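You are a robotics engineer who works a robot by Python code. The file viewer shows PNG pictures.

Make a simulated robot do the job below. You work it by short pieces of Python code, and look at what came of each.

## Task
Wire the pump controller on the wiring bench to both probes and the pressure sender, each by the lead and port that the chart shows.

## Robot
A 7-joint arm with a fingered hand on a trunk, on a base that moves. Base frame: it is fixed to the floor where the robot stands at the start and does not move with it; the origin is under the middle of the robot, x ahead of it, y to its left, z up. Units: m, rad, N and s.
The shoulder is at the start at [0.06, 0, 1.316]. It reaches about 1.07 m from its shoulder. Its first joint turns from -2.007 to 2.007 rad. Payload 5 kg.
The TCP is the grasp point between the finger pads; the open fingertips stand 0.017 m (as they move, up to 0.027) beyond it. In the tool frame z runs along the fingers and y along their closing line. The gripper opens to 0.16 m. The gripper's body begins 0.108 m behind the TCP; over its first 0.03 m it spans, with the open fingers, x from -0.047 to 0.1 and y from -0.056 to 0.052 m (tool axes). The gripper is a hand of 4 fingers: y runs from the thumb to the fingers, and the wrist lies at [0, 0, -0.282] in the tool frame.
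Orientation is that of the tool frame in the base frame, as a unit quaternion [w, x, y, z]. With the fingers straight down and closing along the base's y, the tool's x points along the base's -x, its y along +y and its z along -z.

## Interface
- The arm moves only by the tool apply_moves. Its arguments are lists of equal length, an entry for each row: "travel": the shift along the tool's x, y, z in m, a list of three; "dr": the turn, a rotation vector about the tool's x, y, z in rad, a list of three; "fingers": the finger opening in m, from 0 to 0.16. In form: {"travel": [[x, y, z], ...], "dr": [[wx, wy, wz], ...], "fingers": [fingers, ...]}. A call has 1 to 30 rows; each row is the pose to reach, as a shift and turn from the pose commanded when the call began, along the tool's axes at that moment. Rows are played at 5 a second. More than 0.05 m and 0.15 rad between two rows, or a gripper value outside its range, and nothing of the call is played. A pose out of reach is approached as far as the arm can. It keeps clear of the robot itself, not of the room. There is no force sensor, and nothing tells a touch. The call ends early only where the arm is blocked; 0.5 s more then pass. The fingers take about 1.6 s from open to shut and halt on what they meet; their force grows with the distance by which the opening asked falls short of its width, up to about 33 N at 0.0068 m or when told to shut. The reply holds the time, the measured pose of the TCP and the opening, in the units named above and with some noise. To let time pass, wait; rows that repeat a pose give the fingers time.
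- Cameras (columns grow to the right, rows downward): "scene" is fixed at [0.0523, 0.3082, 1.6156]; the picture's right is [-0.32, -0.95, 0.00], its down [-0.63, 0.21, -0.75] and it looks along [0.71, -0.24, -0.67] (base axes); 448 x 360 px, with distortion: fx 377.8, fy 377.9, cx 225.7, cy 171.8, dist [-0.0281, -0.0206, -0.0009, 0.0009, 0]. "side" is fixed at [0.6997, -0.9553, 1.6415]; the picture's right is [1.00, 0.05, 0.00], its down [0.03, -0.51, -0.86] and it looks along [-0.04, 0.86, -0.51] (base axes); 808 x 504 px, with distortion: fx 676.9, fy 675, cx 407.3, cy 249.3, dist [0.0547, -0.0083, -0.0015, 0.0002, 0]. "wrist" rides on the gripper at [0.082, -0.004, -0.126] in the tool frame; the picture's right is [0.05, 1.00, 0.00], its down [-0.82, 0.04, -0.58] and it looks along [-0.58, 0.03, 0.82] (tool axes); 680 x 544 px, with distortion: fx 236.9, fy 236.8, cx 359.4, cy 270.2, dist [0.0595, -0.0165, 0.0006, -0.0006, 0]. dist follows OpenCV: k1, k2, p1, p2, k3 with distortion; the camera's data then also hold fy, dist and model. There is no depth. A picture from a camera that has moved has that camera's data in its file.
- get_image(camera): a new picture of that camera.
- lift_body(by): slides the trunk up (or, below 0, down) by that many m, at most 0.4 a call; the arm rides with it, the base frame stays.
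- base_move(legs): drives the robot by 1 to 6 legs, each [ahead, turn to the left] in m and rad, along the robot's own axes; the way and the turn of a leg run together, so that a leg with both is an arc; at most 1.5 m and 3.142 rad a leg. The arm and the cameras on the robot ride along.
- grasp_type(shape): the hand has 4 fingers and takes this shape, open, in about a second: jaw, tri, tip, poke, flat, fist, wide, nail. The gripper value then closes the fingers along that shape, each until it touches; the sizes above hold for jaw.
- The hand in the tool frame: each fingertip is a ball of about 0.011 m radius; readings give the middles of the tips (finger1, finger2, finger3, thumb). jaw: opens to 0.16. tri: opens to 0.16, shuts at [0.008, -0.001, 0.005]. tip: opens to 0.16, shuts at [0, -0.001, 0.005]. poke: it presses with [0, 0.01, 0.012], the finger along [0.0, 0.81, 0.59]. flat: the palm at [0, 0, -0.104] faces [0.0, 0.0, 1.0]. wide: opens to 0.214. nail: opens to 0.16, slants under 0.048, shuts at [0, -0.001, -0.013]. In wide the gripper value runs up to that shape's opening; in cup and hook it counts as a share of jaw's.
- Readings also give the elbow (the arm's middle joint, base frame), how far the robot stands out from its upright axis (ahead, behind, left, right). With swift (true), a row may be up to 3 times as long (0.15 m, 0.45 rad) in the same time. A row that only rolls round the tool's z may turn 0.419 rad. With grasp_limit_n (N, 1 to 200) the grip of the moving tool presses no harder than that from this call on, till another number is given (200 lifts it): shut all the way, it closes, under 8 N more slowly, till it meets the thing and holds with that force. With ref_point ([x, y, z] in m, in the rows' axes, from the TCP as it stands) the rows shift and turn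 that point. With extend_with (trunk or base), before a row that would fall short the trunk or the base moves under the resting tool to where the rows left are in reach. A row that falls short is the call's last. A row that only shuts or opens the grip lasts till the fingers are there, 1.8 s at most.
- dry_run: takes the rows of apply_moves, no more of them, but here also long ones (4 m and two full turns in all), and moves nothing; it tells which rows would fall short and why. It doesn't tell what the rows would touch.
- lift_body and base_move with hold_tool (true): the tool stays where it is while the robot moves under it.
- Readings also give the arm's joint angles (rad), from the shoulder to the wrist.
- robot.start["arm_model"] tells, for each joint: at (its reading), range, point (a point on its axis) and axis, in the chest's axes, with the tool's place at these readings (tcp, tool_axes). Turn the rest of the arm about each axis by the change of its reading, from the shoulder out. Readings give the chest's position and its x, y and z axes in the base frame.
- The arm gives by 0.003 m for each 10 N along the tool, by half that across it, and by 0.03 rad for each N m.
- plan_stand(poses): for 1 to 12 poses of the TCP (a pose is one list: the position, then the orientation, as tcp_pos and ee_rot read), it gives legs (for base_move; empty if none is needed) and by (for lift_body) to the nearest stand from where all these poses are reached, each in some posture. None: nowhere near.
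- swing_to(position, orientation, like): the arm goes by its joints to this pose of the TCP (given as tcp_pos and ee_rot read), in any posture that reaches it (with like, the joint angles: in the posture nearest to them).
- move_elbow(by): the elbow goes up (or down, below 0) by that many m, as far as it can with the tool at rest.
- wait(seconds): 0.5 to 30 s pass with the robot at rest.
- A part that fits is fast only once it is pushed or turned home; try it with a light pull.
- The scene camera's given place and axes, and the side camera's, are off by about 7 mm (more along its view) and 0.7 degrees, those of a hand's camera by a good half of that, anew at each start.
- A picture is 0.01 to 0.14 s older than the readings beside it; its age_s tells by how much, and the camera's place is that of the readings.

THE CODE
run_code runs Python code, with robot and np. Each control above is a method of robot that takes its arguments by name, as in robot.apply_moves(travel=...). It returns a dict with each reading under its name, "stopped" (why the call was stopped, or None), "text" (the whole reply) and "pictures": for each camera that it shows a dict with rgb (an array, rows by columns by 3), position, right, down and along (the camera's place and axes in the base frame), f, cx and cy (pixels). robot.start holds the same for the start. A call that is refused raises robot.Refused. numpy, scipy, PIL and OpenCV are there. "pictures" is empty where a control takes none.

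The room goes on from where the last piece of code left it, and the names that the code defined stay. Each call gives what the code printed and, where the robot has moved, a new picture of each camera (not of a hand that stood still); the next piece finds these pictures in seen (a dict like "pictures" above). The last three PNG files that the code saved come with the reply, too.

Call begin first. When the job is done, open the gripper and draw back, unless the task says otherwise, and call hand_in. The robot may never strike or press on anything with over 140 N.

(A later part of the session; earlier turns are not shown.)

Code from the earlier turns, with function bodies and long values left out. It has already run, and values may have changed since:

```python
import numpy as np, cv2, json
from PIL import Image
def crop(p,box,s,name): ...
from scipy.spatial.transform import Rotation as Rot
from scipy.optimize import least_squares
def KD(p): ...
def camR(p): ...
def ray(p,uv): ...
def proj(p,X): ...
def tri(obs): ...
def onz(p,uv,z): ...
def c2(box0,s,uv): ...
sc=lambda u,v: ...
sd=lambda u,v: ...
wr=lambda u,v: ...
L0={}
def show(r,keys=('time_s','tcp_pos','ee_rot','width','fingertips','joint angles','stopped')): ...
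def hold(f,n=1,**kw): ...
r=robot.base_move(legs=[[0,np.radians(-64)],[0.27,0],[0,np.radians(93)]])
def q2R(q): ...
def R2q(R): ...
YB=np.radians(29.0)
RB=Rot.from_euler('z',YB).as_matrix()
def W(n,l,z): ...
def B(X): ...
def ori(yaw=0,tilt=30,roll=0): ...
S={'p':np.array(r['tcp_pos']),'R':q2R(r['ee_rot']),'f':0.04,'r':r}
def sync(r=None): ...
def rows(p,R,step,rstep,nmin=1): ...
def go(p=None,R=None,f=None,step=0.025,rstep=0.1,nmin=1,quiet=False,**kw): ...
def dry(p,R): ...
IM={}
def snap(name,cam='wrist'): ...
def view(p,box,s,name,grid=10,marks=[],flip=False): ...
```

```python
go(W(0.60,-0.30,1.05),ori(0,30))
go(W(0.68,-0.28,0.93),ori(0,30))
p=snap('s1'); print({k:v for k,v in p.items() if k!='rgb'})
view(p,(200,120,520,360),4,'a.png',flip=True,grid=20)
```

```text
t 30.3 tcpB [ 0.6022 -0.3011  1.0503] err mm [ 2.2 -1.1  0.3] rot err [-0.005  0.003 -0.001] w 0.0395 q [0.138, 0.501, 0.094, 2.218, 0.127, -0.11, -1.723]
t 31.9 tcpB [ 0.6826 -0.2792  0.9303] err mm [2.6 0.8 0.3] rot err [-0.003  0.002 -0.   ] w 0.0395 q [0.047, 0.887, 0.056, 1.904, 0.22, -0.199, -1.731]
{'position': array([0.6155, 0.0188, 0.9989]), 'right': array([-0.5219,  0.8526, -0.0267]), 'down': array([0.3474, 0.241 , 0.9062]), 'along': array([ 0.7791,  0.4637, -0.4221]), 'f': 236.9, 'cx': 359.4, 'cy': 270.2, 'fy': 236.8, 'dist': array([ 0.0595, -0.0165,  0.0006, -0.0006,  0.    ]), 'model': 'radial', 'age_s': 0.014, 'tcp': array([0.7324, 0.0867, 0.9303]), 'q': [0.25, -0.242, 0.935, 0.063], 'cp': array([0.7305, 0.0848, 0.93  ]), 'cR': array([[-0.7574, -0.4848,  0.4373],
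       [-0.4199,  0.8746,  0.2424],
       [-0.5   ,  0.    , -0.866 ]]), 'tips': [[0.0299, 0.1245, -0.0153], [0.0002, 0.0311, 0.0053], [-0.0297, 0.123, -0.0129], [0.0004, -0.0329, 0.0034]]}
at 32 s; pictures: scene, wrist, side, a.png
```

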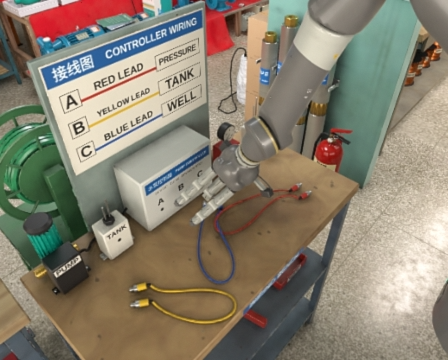

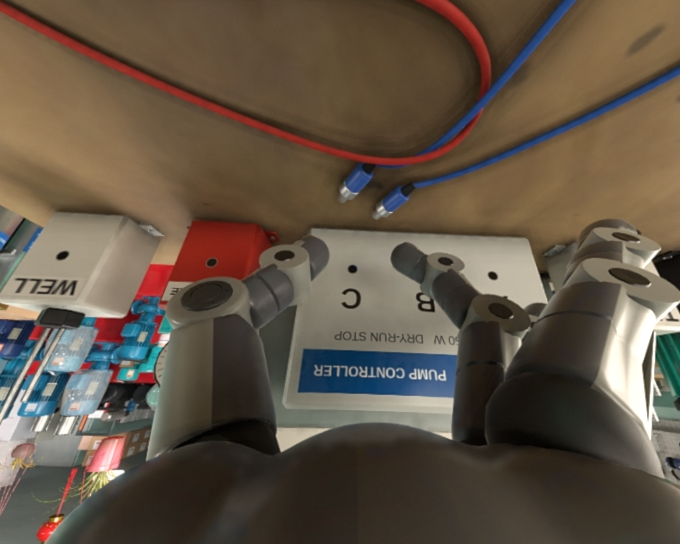

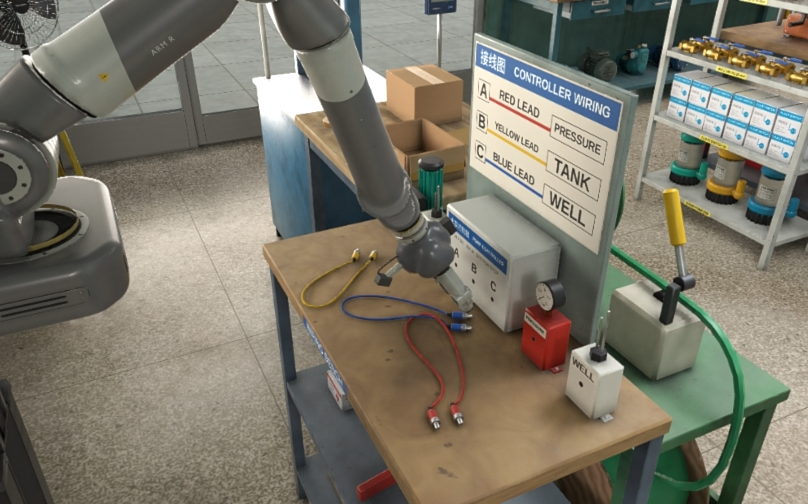

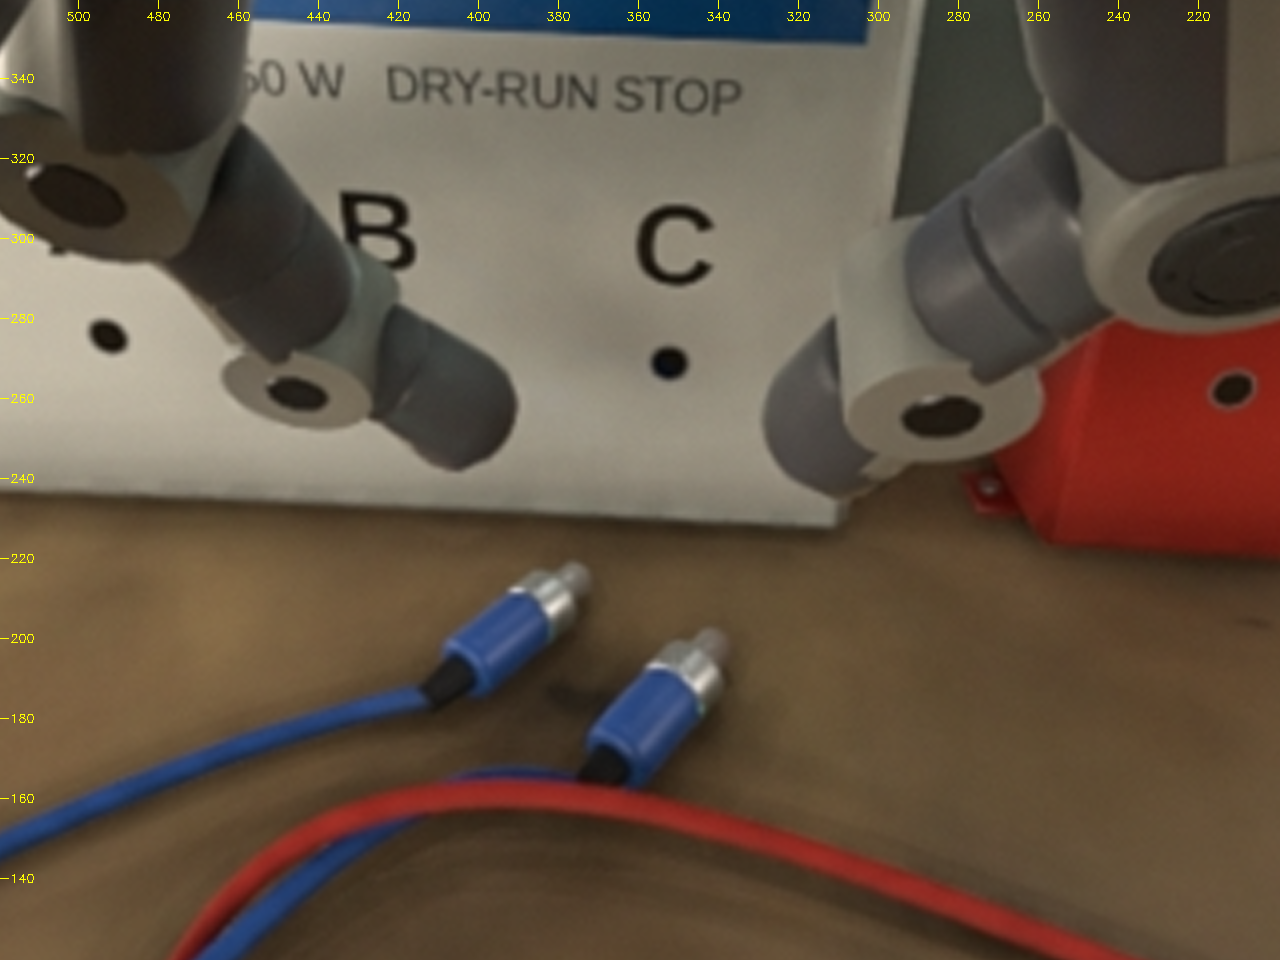

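```python
poses=[(0.70,-0.21,0.92,0,30,0),(0.70,-0.136,0.92,0,30,0),(0.66,-0.07,0.96,15,30,0),(0.70,0.0,0.92,0,30,0),(0.64,-0.02,0.93,-20,40,0),(0.62,-0.2,0.98,0,20,15),(0.66,-0.28,0.92,20,40,-10),
(0.70,-0.415,0.92,0,30,0),(0.64,-0.42,0.95,-20,25,0),(0.70,-0.546,0.92,0,30,0),(0.66,-0.55,0.96,20,35,15),(0.60,-0.45,0.93,0,30,0)]
for i,(n,l,z,y,t,ro) in enumerate(poses):
    go(W(n,l,z),ori(y,t,ro)); snap(f'c{i}')
ims=[cv2.resize(IM[f'c{i}']['rgb'][::-1,::-1],None,fx=0.66,fy=0.66,interpolation=cv2.INTER_AREA) for i in range(12)]
Image.fromarray(np.vstack([np.hstack(ims[i*4:i*4+4]) for i in range(3)])).save('a.png')
```

```text
t 32.9 tcpB [ 0.7016 -0.2105  0.9192] err mm [ 1.6 -0.5 -0.8] rot err [-0.003  0.002 -0.   ] w 0.0395 q [-0.176, 0.937, -0.049, 1.815, 0.321, -0.154, -1.676]
t 33.9 tcpB [ 0.7022 -0.1369  0.9201] err mm [ 2.2 -0.9  0.1] rot err [-0.003  0.002 -0.   ] w 0.0395 q [-0.407, 0.965, -0.164, 1.768, 0.415, -0.099, -1.607]
t 35.1 tcpB [ 0.6605 -0.072   0.9601] err mm [ 0.5 -2.   0.1] rot err [-0.002 -0.     0.002] w 0.0395 q [-0.365, 0.833, -0.024, 1.89, 0.253, -0.12, -1.689]
t 36.3 tcpB [ 0.7029 -0.001   0.9211] err mm [ 2.9 -1.   1.1] rot err [ 0.006  0.002 -0.003] w 0.0395 q [-0.794, 1.077, -0.407, 1.59, 0.504, 0.106, -1.452]
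t 37.5 tcpB [ 0.642  -0.02    0.9299] err mm [ 2.  -0.  -0.1] rot err [ 0.007 -0.001  0.001] w 0.0395 q [-1.292, 1.26, -0.831, 1.763, 0.869, 0.148, -1.122]
t 40.4 tcpB [ 0.6216 -0.2019  0.9793] err mm [ 1.6 -1.9 -0.7] rot err [-0.002 -0.001  0.002] w 0.0395 q [0.33, 0.78, 0.407, 1.998, -0.098, 0.079, -1.56]
t 42.9 tcpB [ 0.6619 -0.2806  0.9192] err mm [ 1.9 -0.6 -0.8] rot err [0.005 0.    0.001] w 0.0395 q [0.162, 0.935, 0.099, 2.049, -0.058, -0.628, -1.737]
t 44.6 tcpB [ 0.7008 -0.4167  0.9215] err mm [ 0.8 -1.7  1.5] rot err [ 0.003 -0.002  0.003] w 0.0395 q [0.414, 0.969, 0.19, 1.766, -0.253, -0.096, -1.625]
t 45.8 tcpB [ 0.6418 -0.4213  0.9497] err mm [ 1.8 -1.3 -0.3] rot err [ 0.002 -0.008 -0.004] w 0.0395 q [0.122, 0.817, -0.094, 1.936, 0.03, -0.056, -1.403]
t 47.5 tcpB [ 0.7016 -0.548   0.9202] err mm [ 1.6 -2.   0.2] rot err [-0.001  0.003  0.   ] w 0.0395 q [0.768, 1.075, 0.401, 1.583, -0.473, 0.113, -1.827]
t 49.0 tcpB [ 0.6615 -0.5506  0.9601] err mm [ 1.5 -0.6  0.1] rot err [-0.002  0.003  0.001] w 0.0395 q [1.232, 1.319, 0.915, 1.447, -0.579, 0.698, -2.592]
t 50.9 tcpB [ 0.6007 -0.4501  0.931 ] err mm [ 0.7 -0.1  1. ] rot err [-0.005 -0.004  0.001] w 0.0395 q [0.658, 0.873, 0.298, 2.047, -0.063, -0.257, -1.908]
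at 51 s; pictures: scene, wrist, side, a.png
```

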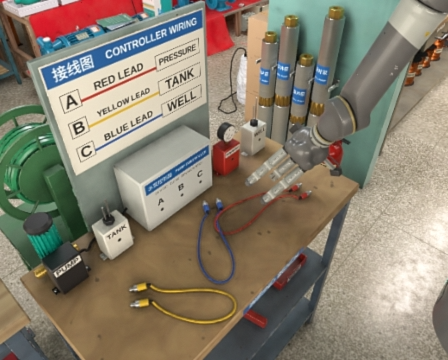

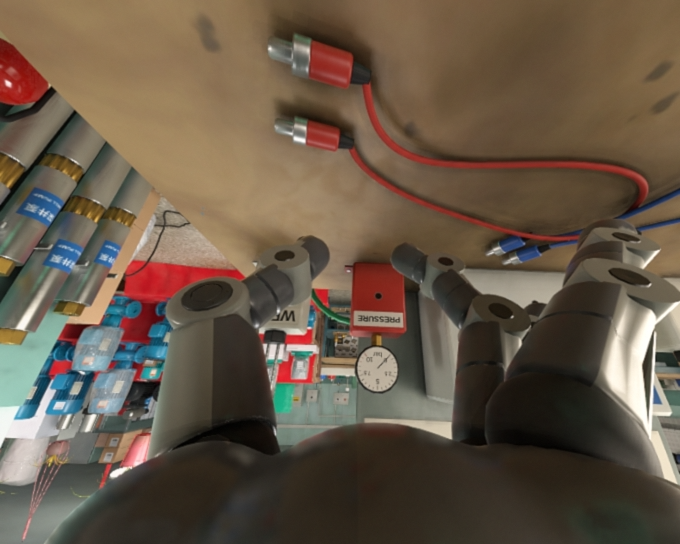

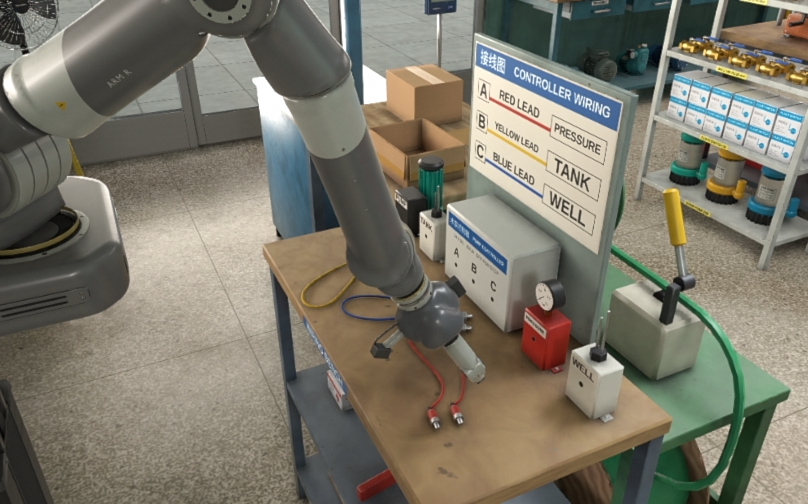

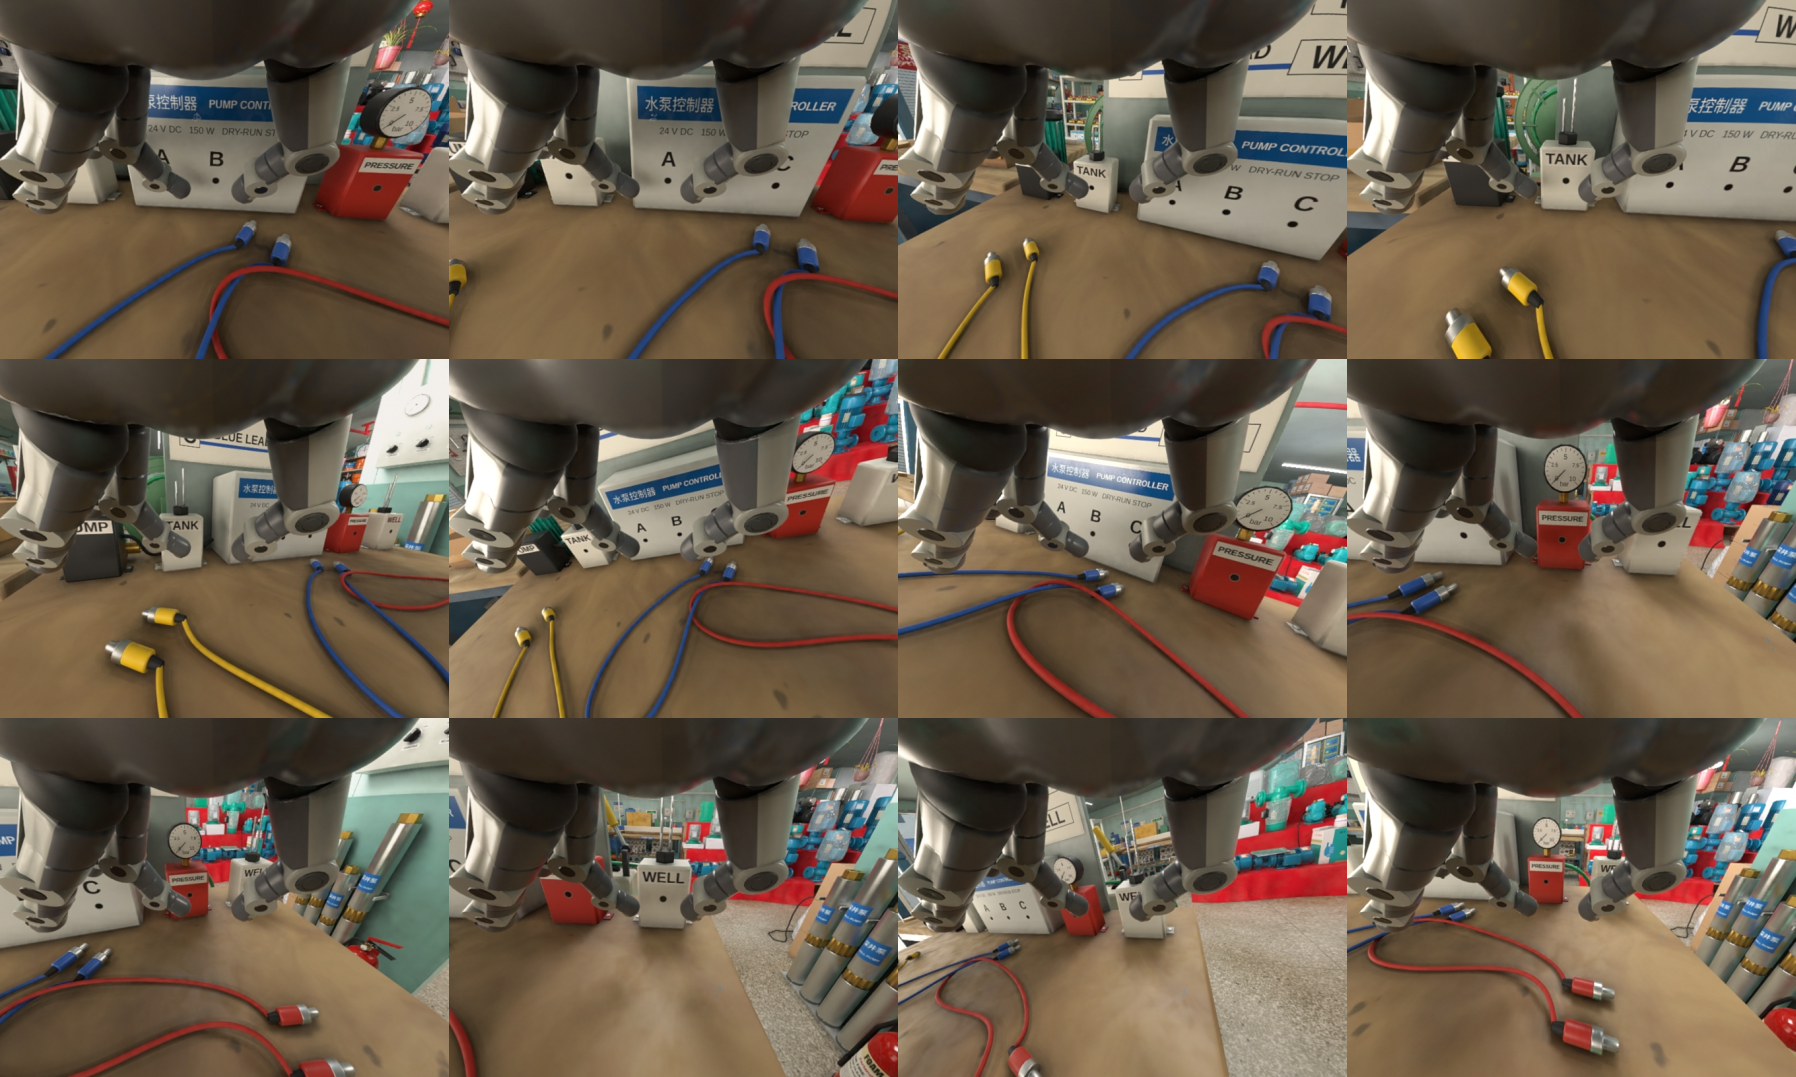

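```python
PORTS=['TANK','A','B','C','PRES','WELL']
def findhole(p,uv,rad,win=9):
    g=p['rgb'][:,:,0].astype(np.float32)
    u0,v0=int(round(uv[0])),int(round(uv[1]))
    if u0<25 or v0<25 or u0>g.shape[1]-25 or v0>g.shape[0]-25: return None
    dog=cv2.GaussianBlur(g,(0,0),rad*0.6)-cv2.GaussianBlur(g,(0,0),rad*1.3)
    sub=dog[v0-win:v0+win+1,u0-win:u0+win+1]; j,i=np.unravel_index(sub.argmin(),sub.shape)
    u,v=u0-win+i,v0-win+j
    for it in range(3):
        k=int(rad*2.2+3); uu,vv=np.meshgrid(np.arange(int(u)-k,int(u)+k+1),np.arange(int(v)-k,int(v)+k+1))
        d=np.hypot(uu-u,vv-v); pa=g[vv,uu]
        ring=pa[(d>rad*1.45+1)&(d<rad*1.45+3)]; bg=np.median(ring); lo=np.median(pa[d<max(1.,rad*0.5)])
        if bg-lo<25: return None
        w=np.clip(((bg-pa)/(bg-lo)-0.2)/0.6,0,1)*(d<rad*1.45+1)
        u,v=(w*uu).sum()/w.sum(),(w*vv).sum()/w.sum()
    return np.array([u,v]),np.sqrt(w.sum()/np.pi),ring.std()/(bg-lo)
OBS=[]
for nm in ['s1']+[f'c{i}' for i in range(12)]:
    p=IM[nm]
    for k in PORTS:
        c=(L0[k]-p['position'])@camR(p)
        if c[2]<0.05 or np.hypot(c[0],c[1])/c[2]>1.4: continue
        uv=proj(p,L0[k]); rad=0.0045*237/c[2]
        h=findhole(p,uv,rad)
        if h is not None and h[2]<0.16 and 0.65<h[1]/rad<1.3:
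            OBS.append((nm,k,h[0])); print(nm,k,h[0].round(1),(h[0]-uv).round(1),round(h[1]/rad*9,2),round(h[2],2))
```

```text
s1 A [492.4 275.3] [-2.8  0.3] 8.97 0.01
s1 C [352.2 268.7] [-3.1  0.7] 8.8 0.04
s1 PRES [211.3 262.1] [-6.4  0.6] 8.78 0.05
s1 WELL [ 62.1 255.1] [-9.  -0.5] 9.7 0.02
c0 B [352.6 269.7] [-5.3  0.2] 8.93 0.04
c0 PRES [107.7 258.3] [-12.4   0.2] 9.44 0.03
c1 TANK [497.6 276.8] [-4.4 -1.4] 9.07 0.03
c1 A [347.9 269.7] [-7.5 -0.9] 8.93 0.02
c1 C [184.6 262.1] [-10.1  -0.4] 9.49 0.02
c1 PRES [ 12.3 254.3] [-15.1  -0.6] 9.26 0.04
c2 A [263.9 237. ] [-7.6 -3.1] 9.08 0.02
c2 B [182. 222.] [-7.4 -2.6] 9.88 0.01
c2 C [ 81.6 203.6] [-12.2  -3.6] 10.67 0.06
c3 TANK [347.7 269.6] [-8.5 -0.2] 8.88 0.02
c3 A [190.4 263.3] [-13.6   0.2] 9.31 0.01
c3 B [101.5 259.7] [-12.7   0.8] 9.68 0.01
c3 C [ 11.4 256.2] [-15.2   0.7] 9.62 0.04
c4 PRES [141.6 279.2] [-6.4  1.7] 7.64 0.02
c4 WELL [ 87.3 282.3] [-5.8  1.2] 7.28 0.01
c5 TANK [472.  252.9] [-4. -1.] 7.8 0.01
c5 A [381.7 268.7] [-4.9 -0.5] 7.94 0.01
c5 B [330.  277.7] [-3.6 -0.3] 8.1 0.01
c5 PRES [143.3 310.8] [-8.5  0.8] 9.16 0.03
c6 B [384.4 278.7] [-1.4  1.8] 8.57 0.02
c6 PRES [169.3 212.3] [-7.4  1. ] 10.1 0.05
c7 C [502.5 276.3] [0.9 0.8] 9.05 0.01
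c7 PRES [353.5 269.7] [-2.3  0.9] 8.49 0.05
c7 WELL [202.6 263.1] [-5.1  0.1] 9.49 0.04
c8 C [529.4 258.4] [-1.2  1.8] 9.68 0.01
c8 PRES [392.  275.2] [-2.9  1.8] 7.9 0.07
c9 PRES [498.8 276.2] [-1.   3.2] 8.5 0.01
c9 WELL [355.1 269.3] [-2.8  2.2] 8.97 0.03
c10 A [537.6 239.8] [-0.1  0.3] 6.79 0.03
c10 B [512.  240.9] [1.1 0.8] 7.2 0.02
c10 C [482.6 241.9] [0.9 0.9] 6.98 0.02
c11 PRES [377.9 295.6] [-1.6  2.3] 8.25 0.02
at 51 s; pictures: none, as the robot has not moved
```

```python
names=['s1']+[f'c{i}' for i in range(12)]
Rm=Rot.from_matrix([q2R(IM[n]['q']).T@camR(IM[n]) for n in names]); Rm0=Rm.mean().as_matrix()
print('spread',(Rm*Rm.mean().inv()).as_rotvec().std(0))
tm=np.array([(camR(IM[n])@Rm0.T).T@(IM[n]['position']-IM[n]['tcp']) for n in names]); tm0=tm.mean(0); print(tm0,tm.std(0)); print(Rm0.T)
def toolpose(p):
    R=camR(p)@Rm0.T; return np.array(p['position'])-R@tm0,R
CAL={'dt':np.zeros(3),'dr':np.zeros(3)}
def mkcam(p,t,R,cal=None):
    cal=cal or CAL
    Rc=R@Rot.from_rotvec(cal['dr']).as_matrix()@Rm0
    q=dict(p); q['position']=t+R@(tm0+cal['dt']); q['right'],q['down'],q['along']=Rc.T; return q
def cc(p): return mkcam(p,*toolpose(p))
def fit(usecmd=False,sp=0.0008,sr=0.002):
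    def res(x):
        cal={'dt':x[:3],'dr':x[3:6]}; X=x[6:24].reshape(6,3); E=x[24:].reshape(-1,6)
        cams={}
        for i,n in enumerate(names):
            t,R=(IM[n]['cp'],IM[n]['cR']) if usecmd else toolpose(IM[n])
            cams[n]=mkcam(IM[n],t+E[i,:3],Rot.from_rotvec(E[i,3:]).as_matrix()@R,cal)
        e=[(proj(cams[n],X[PORTS.index(k)])-uv)/0.2 for n,k,uv in OBS]
        return np.concatenate([np.ravel(e),x[:3]/0.004,x[3:6]/0.008,(E[:,:3]/sp).ravel(),(E[:,3:]/sr).ravel()])
    x0=np.concatenate([np.zeros(6),np.ravel([L0[k] for k in PORTS]),np.zeros(6*len(names))])
    s=least_squares(res,x0,x_scale=0.001)
    cov=np.linalg.inv(s.jac.T@s.jac); sd_=np.sqrt(np.diag(cov))
    print('cost',s.cost,'cal',s.x[:6],'+-',sd_[:6]); 
    for i,k in enumerate(PORTS): print(k,B(s.x[6+3*i:9+3*i]),sd_[6+3*i:9+3*i])
    E=s.x[24:].reshape(-1,6); print('pose res',E.std(0),'px',s.fun[:2*len(OBS)].std()*0.2)
    return s.x
xa=fit(False); xb=fit(True)
```

```text
spread [0.0013 0.001  0.0012]
[ 0.0821 -0.0034 -0.1256] [0.001  0.001  0.0009]
[[ 0.051   0.9987 -0.0001]
 [-0.8154  0.0416 -0.5774]
 [-0.5766  0.0296  0.8165]]
cost 10.00718884442778 cal [ 0.0006  0.0008  0.0004 -0.0009 -0.0001 -0.0057] +- [0.0014 0.0014 0.0018 0.002  0.003  0.0017]
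TANK [ 0.7597 -0.007   0.8979] [0.0014 0.0017 0.002 ]
A [ 0.7602 -0.1418  0.8978] [0.0012 0.0014 0.0019]
B [ 0.7604 -0.2117  0.8977] [0.0012 0.0014 0.0019]
C [ 0.7605 -0.2815  0.8978] [0.0011 0.0014 0.0018]
PRES [ 0.7612 -0.4165  0.8976] [0.0012 0.0014 0.0018]
WELL [ 0.7616 -0.5466  0.8975] [0.0016 0.0014 0.0019]
pose res [0.0006 0.0004 0.0005 0.0007 0.0004 0.0006] px 0.03278199961287836
cost 14.14015156508636 cal [ 0.0003  0.0002 -0.0045  0.0024  0.0016 -0.0006] +- [0.0014 0.0014 0.0018 0.002  0.003  0.0017]
TANK [ 0.7581 -0.0076  0.9011] [0.0014 0.0017 0.002 ]
A [ 0.7575 -0.1432  0.9013] [0.0012 0.0014 0.0019]
B [ 0.7571 -0.2133  0.9014] [0.0012 0.0014 0.0019]
C [ 0.757  -0.2836  0.9014] [0.0011 0.0014 0.0018]
PRES [ 0.7561 -0.4182  0.9016] [0.0012 0.0014 0.0018]
WELL [ 0.7554 -0.5474  0.9017] [0.0016 0.0014 0.0019]
pose res [0.0005 0.0004 0.0003 0.0015 0.0009 0.0008] px 0.05843890050761155
at 51 s; pictures: none, as the robot has not moved
```

```python
CAL['dt']=xa[:3];CAL['dr']=xa[3:6]
PX={k:xa[6+3*i:9+3*i] for i,k in enumerate(PORTS)}
CAMS={}
for i,n in enumerate(names):
    t,R=toolpose(IM[n]);E=xa[24+6*i:30+6*i];CAMS[n]=mkcam(IM[n],t+E[:3],Rot.from_rotvec(E[3:]).as_matrix()@R)
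view(IM['c11'],(255,20,385,165),8,'a.png',flip=True)
view(IM['c8'],(130,0,290,115),8,'b.png',flip=True)
view(IM['c4'],(385,55,535,180),8,'c.png',flip=True)
```

```text
at 51 s; pictures: a.png, b.png, c.png
```

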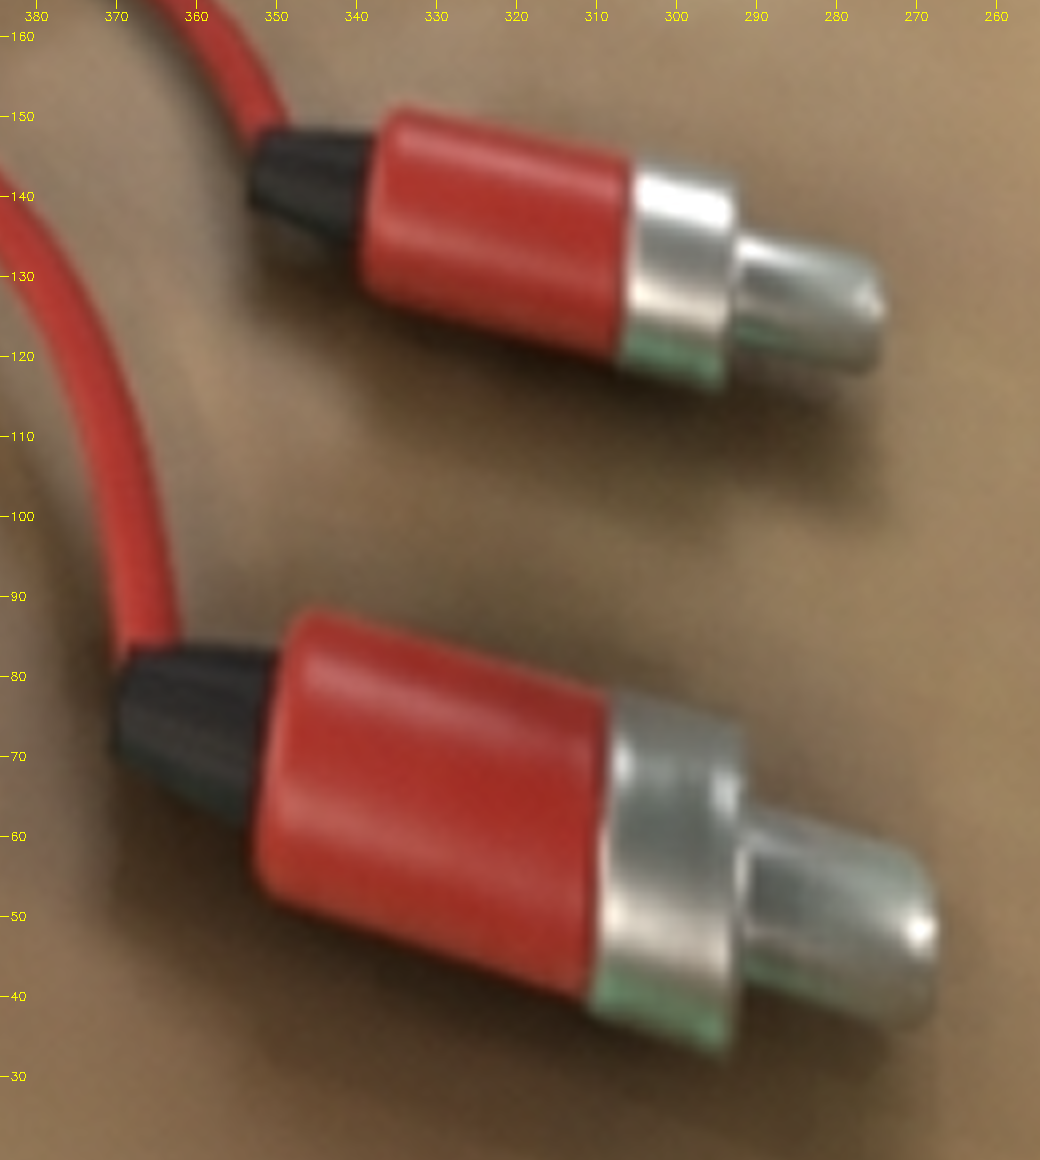

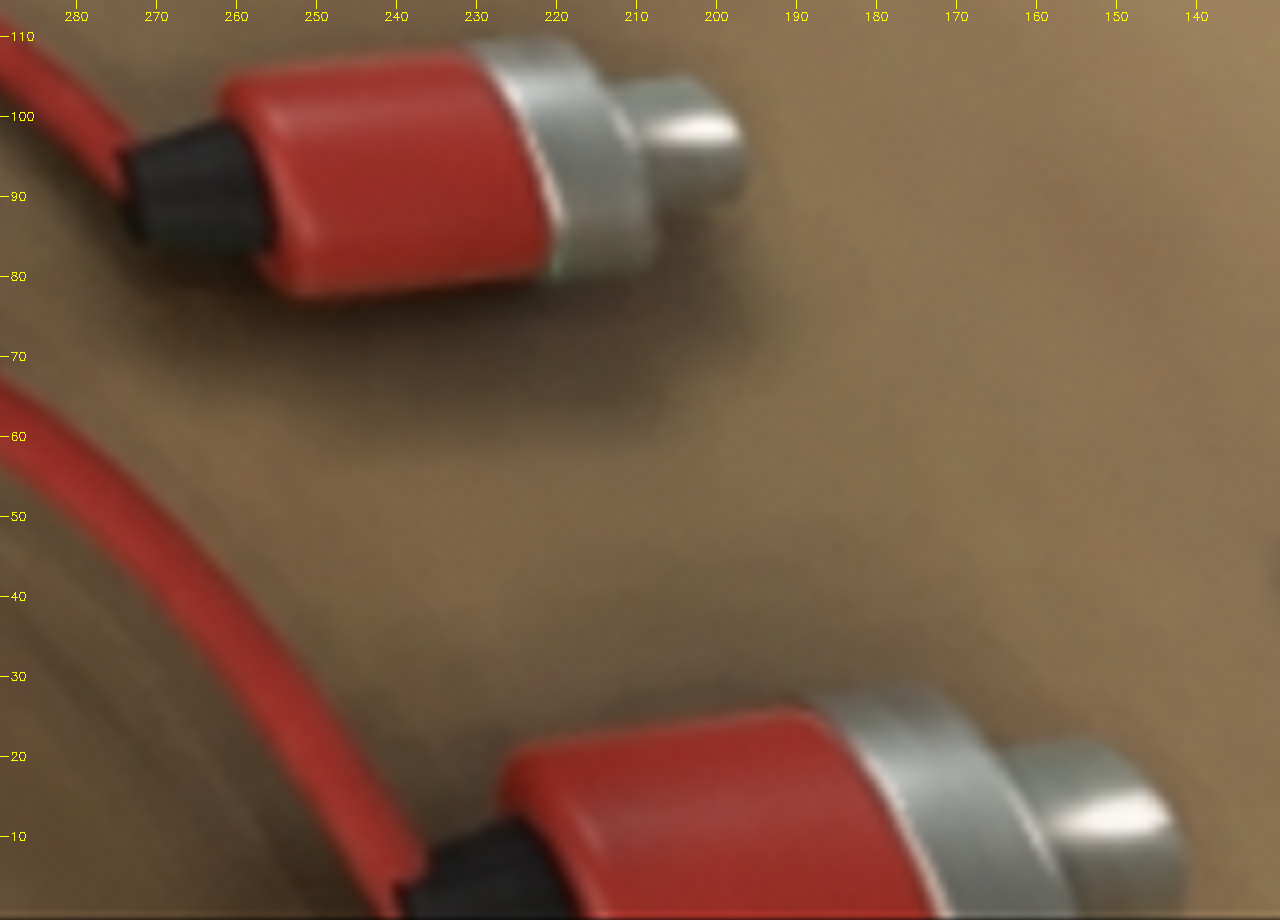

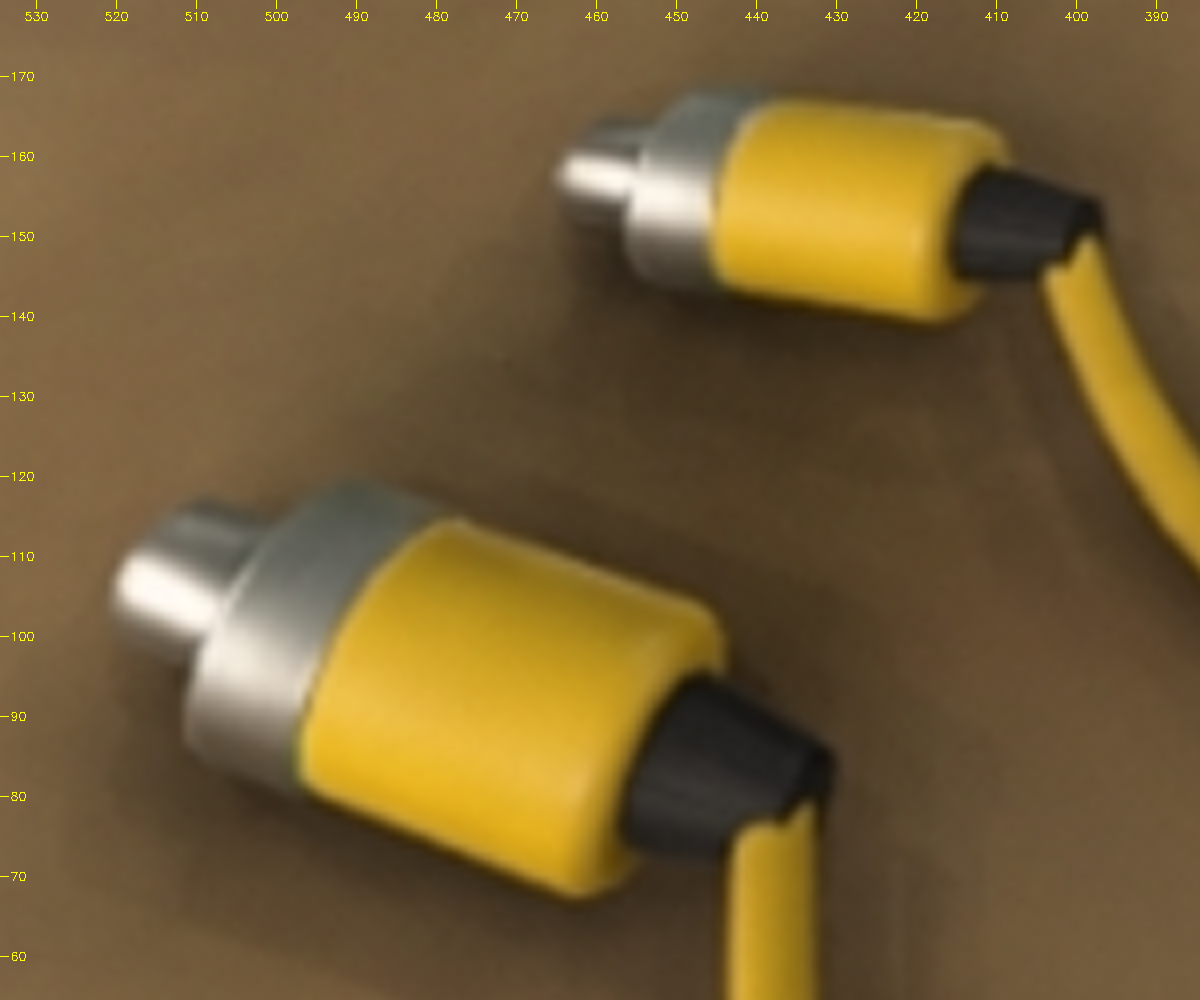

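```python
from scipy.ndimage import map_coordinates
# shape in mm: Lp,Rp,fp,Lc,Rc,Lb,Rb,fb,Lr,Rr0,Rr1
SH=np.array([11,4.2,1.8,7.5,7.8,26,7.5,1.3,35,4.5,2.6])
def profile(sh):
    Lp,Rp,fp,Lc,Rc,Lb,Rb,fb,Lr,R0,R1=sh*1e-3
    P_=[] # s,r,ns,nr,class
    for a in np.radians([80,65,50,35,20,8]): P_.append((Lp-fp+fp*np.sin(a),Rp-fp+fp*np.cos(a),np.sin(a),np.cos(a),0))
    for t in np.linspace(0.1,0.95,7): P_.append(((Lp-fp)*t,Rp,0,1,0))
    for t in np.linspace(0.15,0.85,5): P_.append((-Lc*t,Rc,0,1,1))
    for t in np.linspace(0.08,0.98,12): P_.append((-Lc-(Lb-fb-Lc)*t,Rb,0,1,2))
    for a in np.radians([15,30,45,60,75]): P_.append((-Lb+fb-fb*np.sin(a),Rb-fb+fb*np.cos(a),-np.sin(a),np.cos(a),2))
    k=np.array([-(R0-R1),Lr-Lb]);k/=np.linalg.norm(k)
    for t in np.linspace(0.15,0.9,5): P_.append((-Lb-(Lr-Lb)*t,R0+(R1-R0)*t,k[0],k[1],3))
    # circles: s,r,class
    C_=[(Lp-fp*0.4,Rp-fp*0.2,0),(-0.0002,Rc-0.0001,1),(-Lc,Rb+0.0001,4),(-Lb-0.00005,R0+0.00005,3),(-Lb+fb*0.3,Rb-fb*0.28,2),(-Lr,R1,3)]
    ss=[-Lr-1e-6,-Lr,-Lb-1e-6,-Lb,-Lb+fb*.3,-Lb+fb,-Lc-1e-6,-Lc,-1e-6,0,Lp-fp,Lp-fp*.3,Lp,Lp+1e-6]
    rr=[0,R1,R0,Rb-fb,Rb-fb*.29,Rb,Rb,Rc,Rc,Rp,Rp,Rp-fp*.29,Rp-fp,0]
    return np.array(P_),C_,np.array(ss),np.array(rr)
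NPH=28
def medges(cam,o,a,sh=None,vis=True):
    sh=SH if sh is None else sh
    P_,C_,ss,rr=profile(sh); C=np.array(cam['position'])-o; cs=C@a; e1=C-cs*a; cr=np.linalg.norm(e1); e1/=cr; e2=np.cross(a,e1)
    X=[];N=[];ok=[];cl=[]
    s,r_,ns,nr,c=P_.T; cp=(ns*(s-cs)+nr*r_)/(nr*cr); good=np.abs(cp)<0.995; cp=np.clip(cp,-1,1)
    for sg in(1,-1):
        d=np.outer(cp,e1)+np.outer(sg*np.sqrt(1-cp**2),e2)
        x=o+np.outer(s,a)+r_[:,None]*d; nn=np.outer(ns,a)+nr[:,None]*d
        X.append(x);N.append(np.cross(nn,x-cam['position']));ok.append(good);cl.append(c)
    ph=np.arange(NPH)*2*np.pi/NPH
    for j,(s0,r0,c0) in enumerate(C_):
        d=np.outer(np.cos(ph),e1)+np.outer(np.sin(ph),e2); x=o+s0*a+r0*d
        g=np.ones(NPH,bool)
        if j==0: g=(np.cos(ph)>0.2)&(cs<0.02)&(np.abs(cs)<0.35*cr)
        if j==1: g=(np.cos(ph)>0.1)&(cs<0.02)
        if j==2: g=np.cos(ph)>0.2
        if j==4: g=(np.cos(ph)>0.2)&(np.abs(cs+0.026)<0.25*cr)
        if j==5: g=(np.arange(NPH)%3==0)&(np.cos(ph)<0.3 if cs<-0.035 else np.cos(ph)>0)
        if j==3: g=(np.arange(NPH)%2==0)
        X.append(x);N.append(np.cross(a,d));ok.append(g);cl.append(np.full(NPH,c0))
    X=np.vstack(X);T=np.vstack(N);ok=np.concatenate(ok);cl=np.concatenate(cl)
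    uv=proj(cam,X)
    if not vis: return uv
    T=T/np.linalg.norm(T,axis=1)[:,None]; t2=proj(cam,X+T*1e-4)-uv; t2/=np.linalg.norm(t2,axis=1)[:,None]+1e-12; n2=np.c_[-t2[:,1],t2[:,0]]
    D=cam['position']-X; D/=np.linalg.norm(D,axis=1)[:,None]
    Y=X[:,None,:]+D[:,None,:]*np.linspace(0.0005,0.04,60)[None,:,None]-o; sy=Y@a; ry=np.linalg.norm(Y-sy[...,None]*a,axis=2)
    ok&=~((ry<np.interp(sy,ss,rr)-0.00015).any(1))
    ok&=(uv[:,0]>4)&(uv[:,1]>4)&(uv[:,0]<cam['rgb'].shape[1]-5)&(uv[:,1]<cam['rgb'].shape[0]-5)
    return uv,n2,ok,cl
def featimg(cam):
    f=cam['rgb'].astype(np.float32); y=f.mean(2,keepdims=True)
    ch=(f-y)/(y+25)*140
    return np.concatenate([np.log(y+15)*35,cv2.GaussianBlur(ch,(0,0),0.5)],2)
def search(F,uv,n2,rng):
    t=np.arange(-rng-1,rng+1.01,0.25); pts=uv[:,None,:]+n2[:,None,:]*t[None,:,None]
    tg=np.c_[n2[:,1],-n2[:,0]]; V=0
    for k in(-0.7,0,0.7):
        q=pts+k*tg[:,None,:]
        V=V+np.stack([map_coordinates(F[...,c],[q[...,1],q[...,0]],order=1,mode='nearest') for c in range(F.shape[2])],-1)/3
    G=np.linalg.norm(V[:,8:]-V[:,:-8],axis=2); tt=t[4:-4]
    Gw=G*np.exp(-0.5*(tt/(rng*0.9))**2); j=Gw.argmax(1); gm=G[np.arange(len(j)),j]
    w=np.clip(G-0.7*gm[:,None],0,None)*(np.abs(tt[None]-tt[j][:,None])<1.3); d=(w*tt).sum(1)/(w.sum(1)+1e-9)
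    return uv+n2*d[:,None],np.clip(gm/25,0,1)*((j>0)&(j<len(tt)-1))
def axv(y,pt): return RB@np.array([np.cos(y)*np.cos(pt),np.sin(y)*np.cos(pt),np.sin(pt)])
def fitplugs(items,shape=False,rngs=(5,3,2,1.5,1.5),prior=None,mask=None,verbose=True):
    # items: list of (cams,x5) ; x5=(n,l,z,yaw,pitch) of the shoulder centre in bench axes
    x=np.concatenate([np.array(i[1],float) for i in items]+([SH*1e-3] if shape else [])); x00=x.copy()
    Fs={id(c):featimg(c) for i in items for c in i[0]}
    for rng in rngs:
        sh=x[-11:]*1e3 if shape else SH; M=[]
        for k,(cams,_) in enumerate(items):
            y=x[5*k:5*k+5]
            for c in cams:
                uv,n2,ok,cl=medges(c,W(*y[:3]),axv(*y[3:]),sh); q,w=search(Fs[id(c)],uv,n2,rng); w=w*ok*np.where(cl==0,0.8,1)
                if mask is not None: w=w*mask(c,uv,cl)
                M.append((k,c,q,n2,w))
        def res(x):
            sh=x[-11:]*1e3 if shape else SH; e=[]
            for k,c,q,n2,w in M:
                y=x[5*k:5*k+5]; e.append((((medges(c,W(*y[:3]),axv(*y[3:]),sh,False)-q)*n2).sum(1)*w)[w>0])
            if shape: e.append((x[-11:]-x00[-11:])/0.003)
            if prior is not None: e.append(np.atleast_1d(prior(x)))
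            return np.concatenate(e)
        s=least_squares(res,x,loss='cauchy',f_scale=max(0.4,rng/4),x_scale=np.concatenate([[1e-3]*3+[0.05]*2]*len(items)+([[1e-3]*11] if shape else [])),max_nfev=15); x=s.x
    if verbose: print('median res px',np.median(np.abs(s.fun)).round(3),'n',len(s.fun))
    return x
def overlay(cam,y,name=None,s=8,pad=22,flip=True,extra=[]):
    uv,n2,ok,cl=medges(cam,W(*y[:3]),axv(*y[3:])); c=(uv.min(0)+uv.max(0))/2; h=max((uv.max(0)-uv.min(0)).max()/2+pad/2,30); h=int(h)
    x0,y0=int(c[0]-h),int(c[1]-h); s=560/(2*h)
    im=view(cam,(x0,y0,x0+2*h,y0+2*h),s,None,grid=0); im=cv2.resize(im,(560,560))
    for u in uv[ok]: cv2.circle(im,(int((u[0]-x0)*s+(s-1)/2+.5),int((u[1]-y0)*s+(s-1)/2+.5)),1,(0,255,0),-1)
    for u in extra: cv2.circle(im,(int((u[0]-x0)*s+(s-1)/2+.5),int((u[1]-y0)*s+(s-1)/2+.5)),2,(255,0,255),-1)
    if flip: im=np.ascontiguousarray(im[::-1,::-1])
    if name: Image.fromarray(im).save(name)
    return im
def init2(cam,tip,tail,z=0.8555):
    a=B(onz(cam,tip,z));b=B(onz(cam,tail,z));d=a-b;print('len',np.linalg.norm(d));d/=np.linalg.norm(d)
    o=(a+b)/2+d*((SH[8]-SH[0])/2000); return [*o,np.arctan2(d[1],d[0]),0]
print(tri([(CAMS['c11'],(352.5,142)),(CAMS['c8'],(273,90))]))
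i_r1=init2(CAMS['c11'],(274.5,125),(353,142));i_r2=init2(CAMS['c11'],(268,46),(370,76))
i_y1=init2(CAMS['c4'],(463,157),(398,150));i_y2=init2(CAMS['c4'],(518,107),(433,81))
items=[([CAMS['c11'],CAMS['c8']],i_r1),([CAMS['c11']],i_r2),([CAMS['c4'],CAMS['c3'],CAMS['c2']],i_y1),([CAMS['c4'],CAMS['c2']],i_y2)]
print(np.array([i[1] for i in items]))
import time;t0=time.time()
x=fitplugs(items,shape=True);print(time.time()-t0);print(x[:20].reshape(4,5),x[20:]*1e3)
SH0=SH.copy();SH=x[20:]*1e3
ims=[overlay(c,x[5*k:5*k+5]) for k,(cs,_) in enumerate(items) for c in cs]
Image.fromarray(np.vstack([np.hstack(ims[:4]),np.hstack(ims[4:8])])).save('a.png')
```

```text
(array([ 0.7262, -0.1194,  0.8544]), [array([-0.5,  0.7]), array([ 0.2, -1. ])])
len 0.04895236993794267
len 0.04917591103581334
len 0.044685959065384584
len 0.04935304156988882
[[ 0.5705 -0.4919  0.8555 -1.718   0.    ]
 [ 0.5329 -0.4842  0.8555 -1.7378  0.    ]
 [ 0.6528  0.0377  0.8555  1.1415  0.    ]
 [ 0.6201  0.0595  0.8555  1.0004  0.    ]]
median res px 0.246 n 914
18.191865921020508
[[ 0.57   -0.4931  0.8558 -1.758   0.0194]
 [ 0.5324 -0.4856  0.8563 -1.7554  0.0237]
 [ 0.6525  0.0384  0.8567  0.9427 -0.1458]
 [ 0.619   0.0596  0.8577  0.9639  0.0185]] [12.1992  3.912   4.0658  8.4134  7.1885 28.7407  7.0489  3.2322 37.2975  3.9315  2.9144]
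at 51 s; pictures: none, as the robot has not moved
```

View /workdir/runs/start0/a.png

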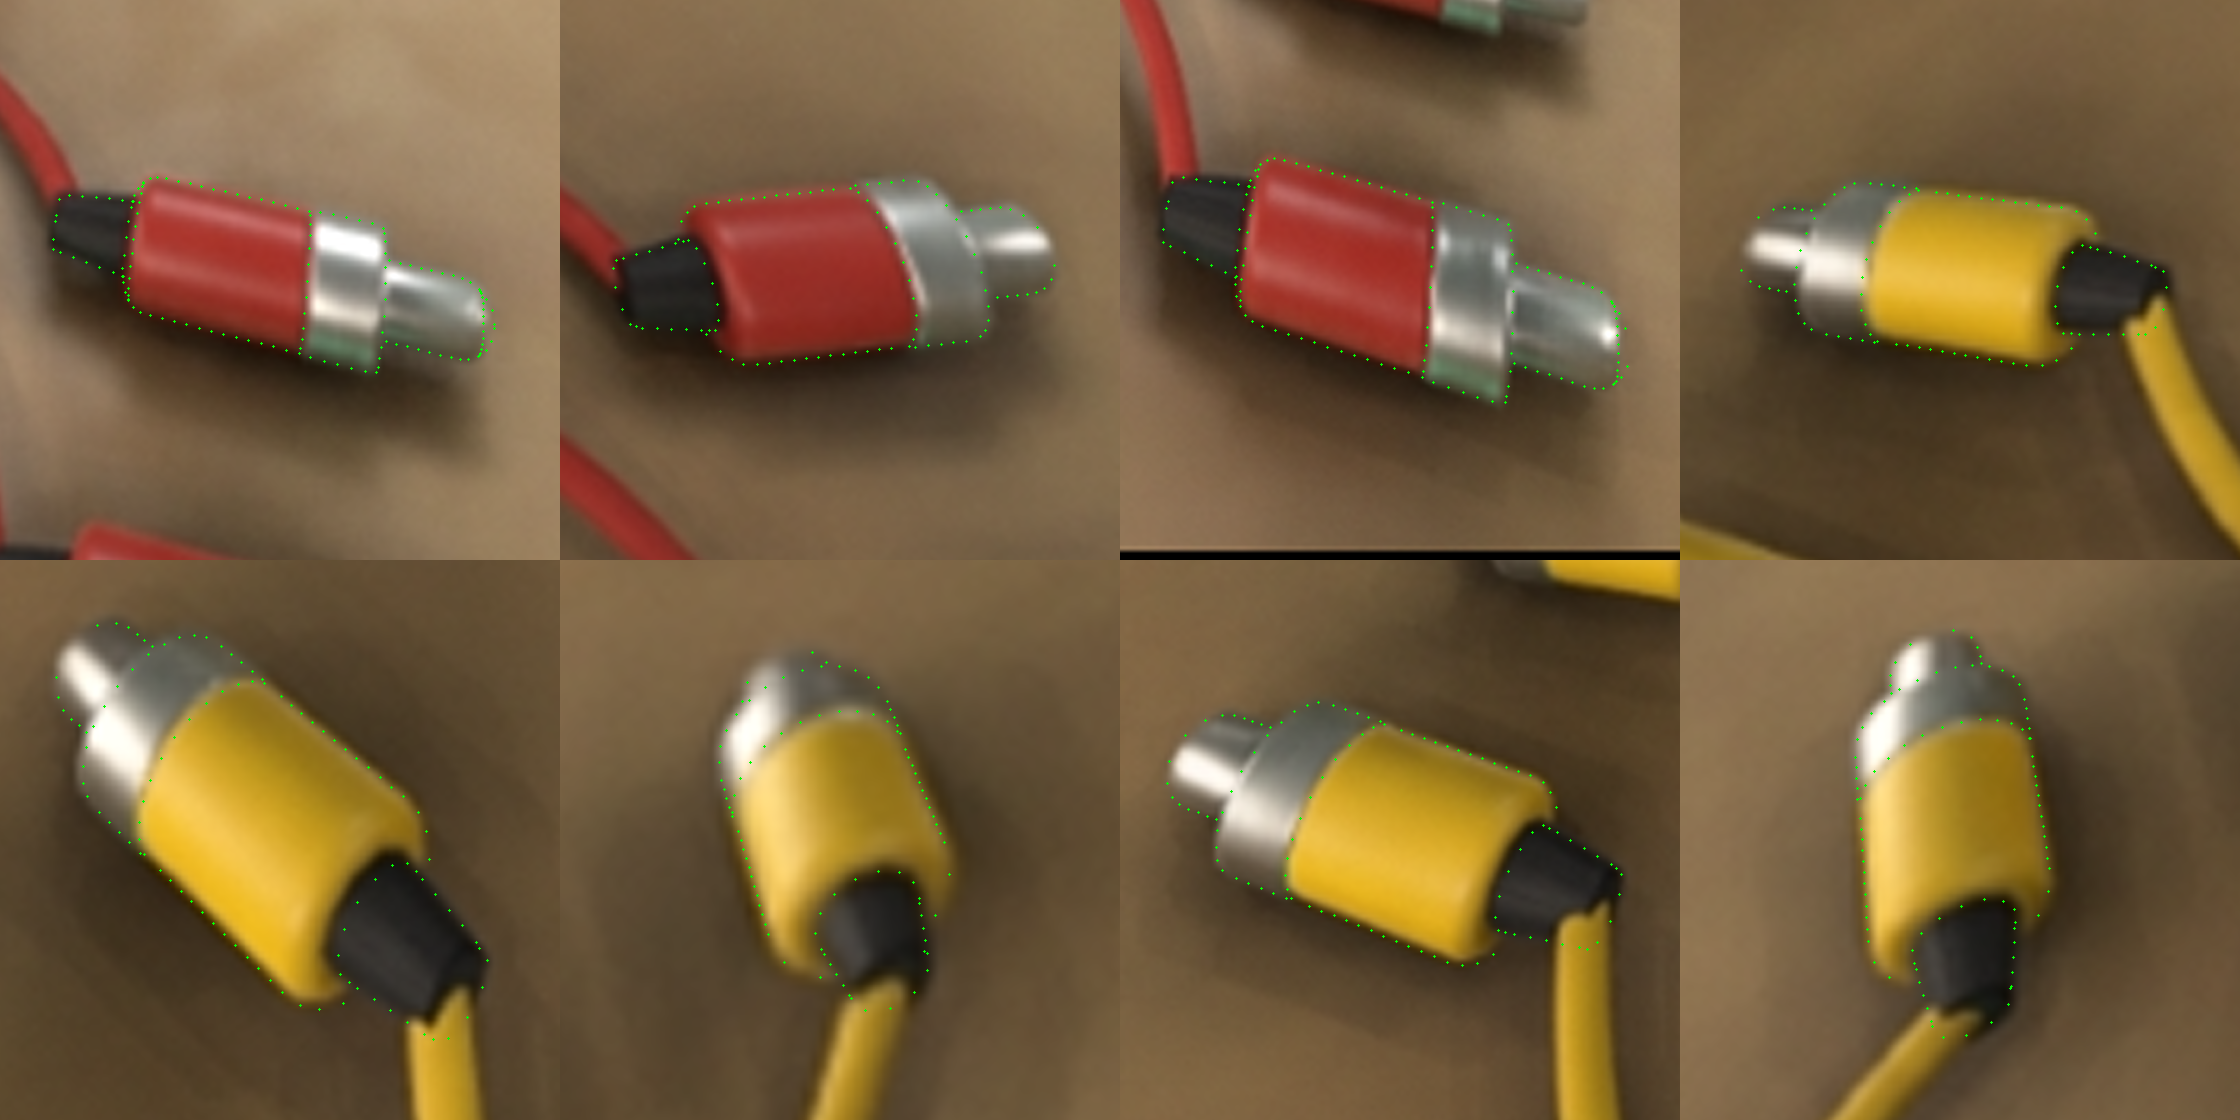

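```python
PL={'r1':x[0:5],'r2':x[5:10],'y1':x[10:15],'y2':x[15:20]}
for k in PL: PL[k][4]=0
SH=np.array([12,3.9,2,8.4,7.2,28.5,7.05,1.6,37,4.3,2.7])
items=[([CAMS['c11']],PL['r1']),([CAMS['c8']],PL['r1']),([CAMS['c11']],PL['r2']),([CAMS['c4']],PL['y1']),([CAMS['c3']],PL['y1']),([CAMS['c4']],PL['y2']),([CAMS['c2']],PL['y2']),([CAMS['c2']],PL['y1'])]
x=fitplugs(items,shape=True,rngs=(3,2,1.5,1.5),prior=lambda x:np.r_[(x[-5]-0.00705)/0.00002,np.repeat(x[4:40:5]/0.03,3)]);print(x[:40].reshape(8,5),x[40:]*1e3)
SH=x[40:]*1e3
ims=[overlay(c,x[5*k:5*k+5]) for k,(cs,_) in enumerate(items) for c in cs]
Image.fromarray(np.vstack([np.hstack(ims[:4]),np.hstack(ims[4:8])])).resize((1680,840)).save('a.png')
```

```text
median res px 0.208 n 940
[[ 0.5705 -0.4933  0.8551 -1.7447  0.0015]
 [ 0.5705 -0.4941  0.8545 -1.7517  0.0056]
 [ 0.5329 -0.4858  0.8552 -1.7442  0.0008]
 [ 0.6547  0.0382  0.8551  0.9234 -0.1299]
 [ 0.6526  0.0388  0.8564  0.9337 -0.1706]
 [ 0.6198  0.0597  0.8569  0.9418 -0.0115]
 [ 0.6178  0.0576  0.8592  0.9707 -0.0036]
 [ 0.6503  0.0357  0.8593  0.937  -0.1496]] [12.4112  3.9315  4.2254  8.6279  7.2387 28.9068  7.0499  3.2547 37.7692  3.9681  2.9613]
at 51 s; pictures: a.png
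```

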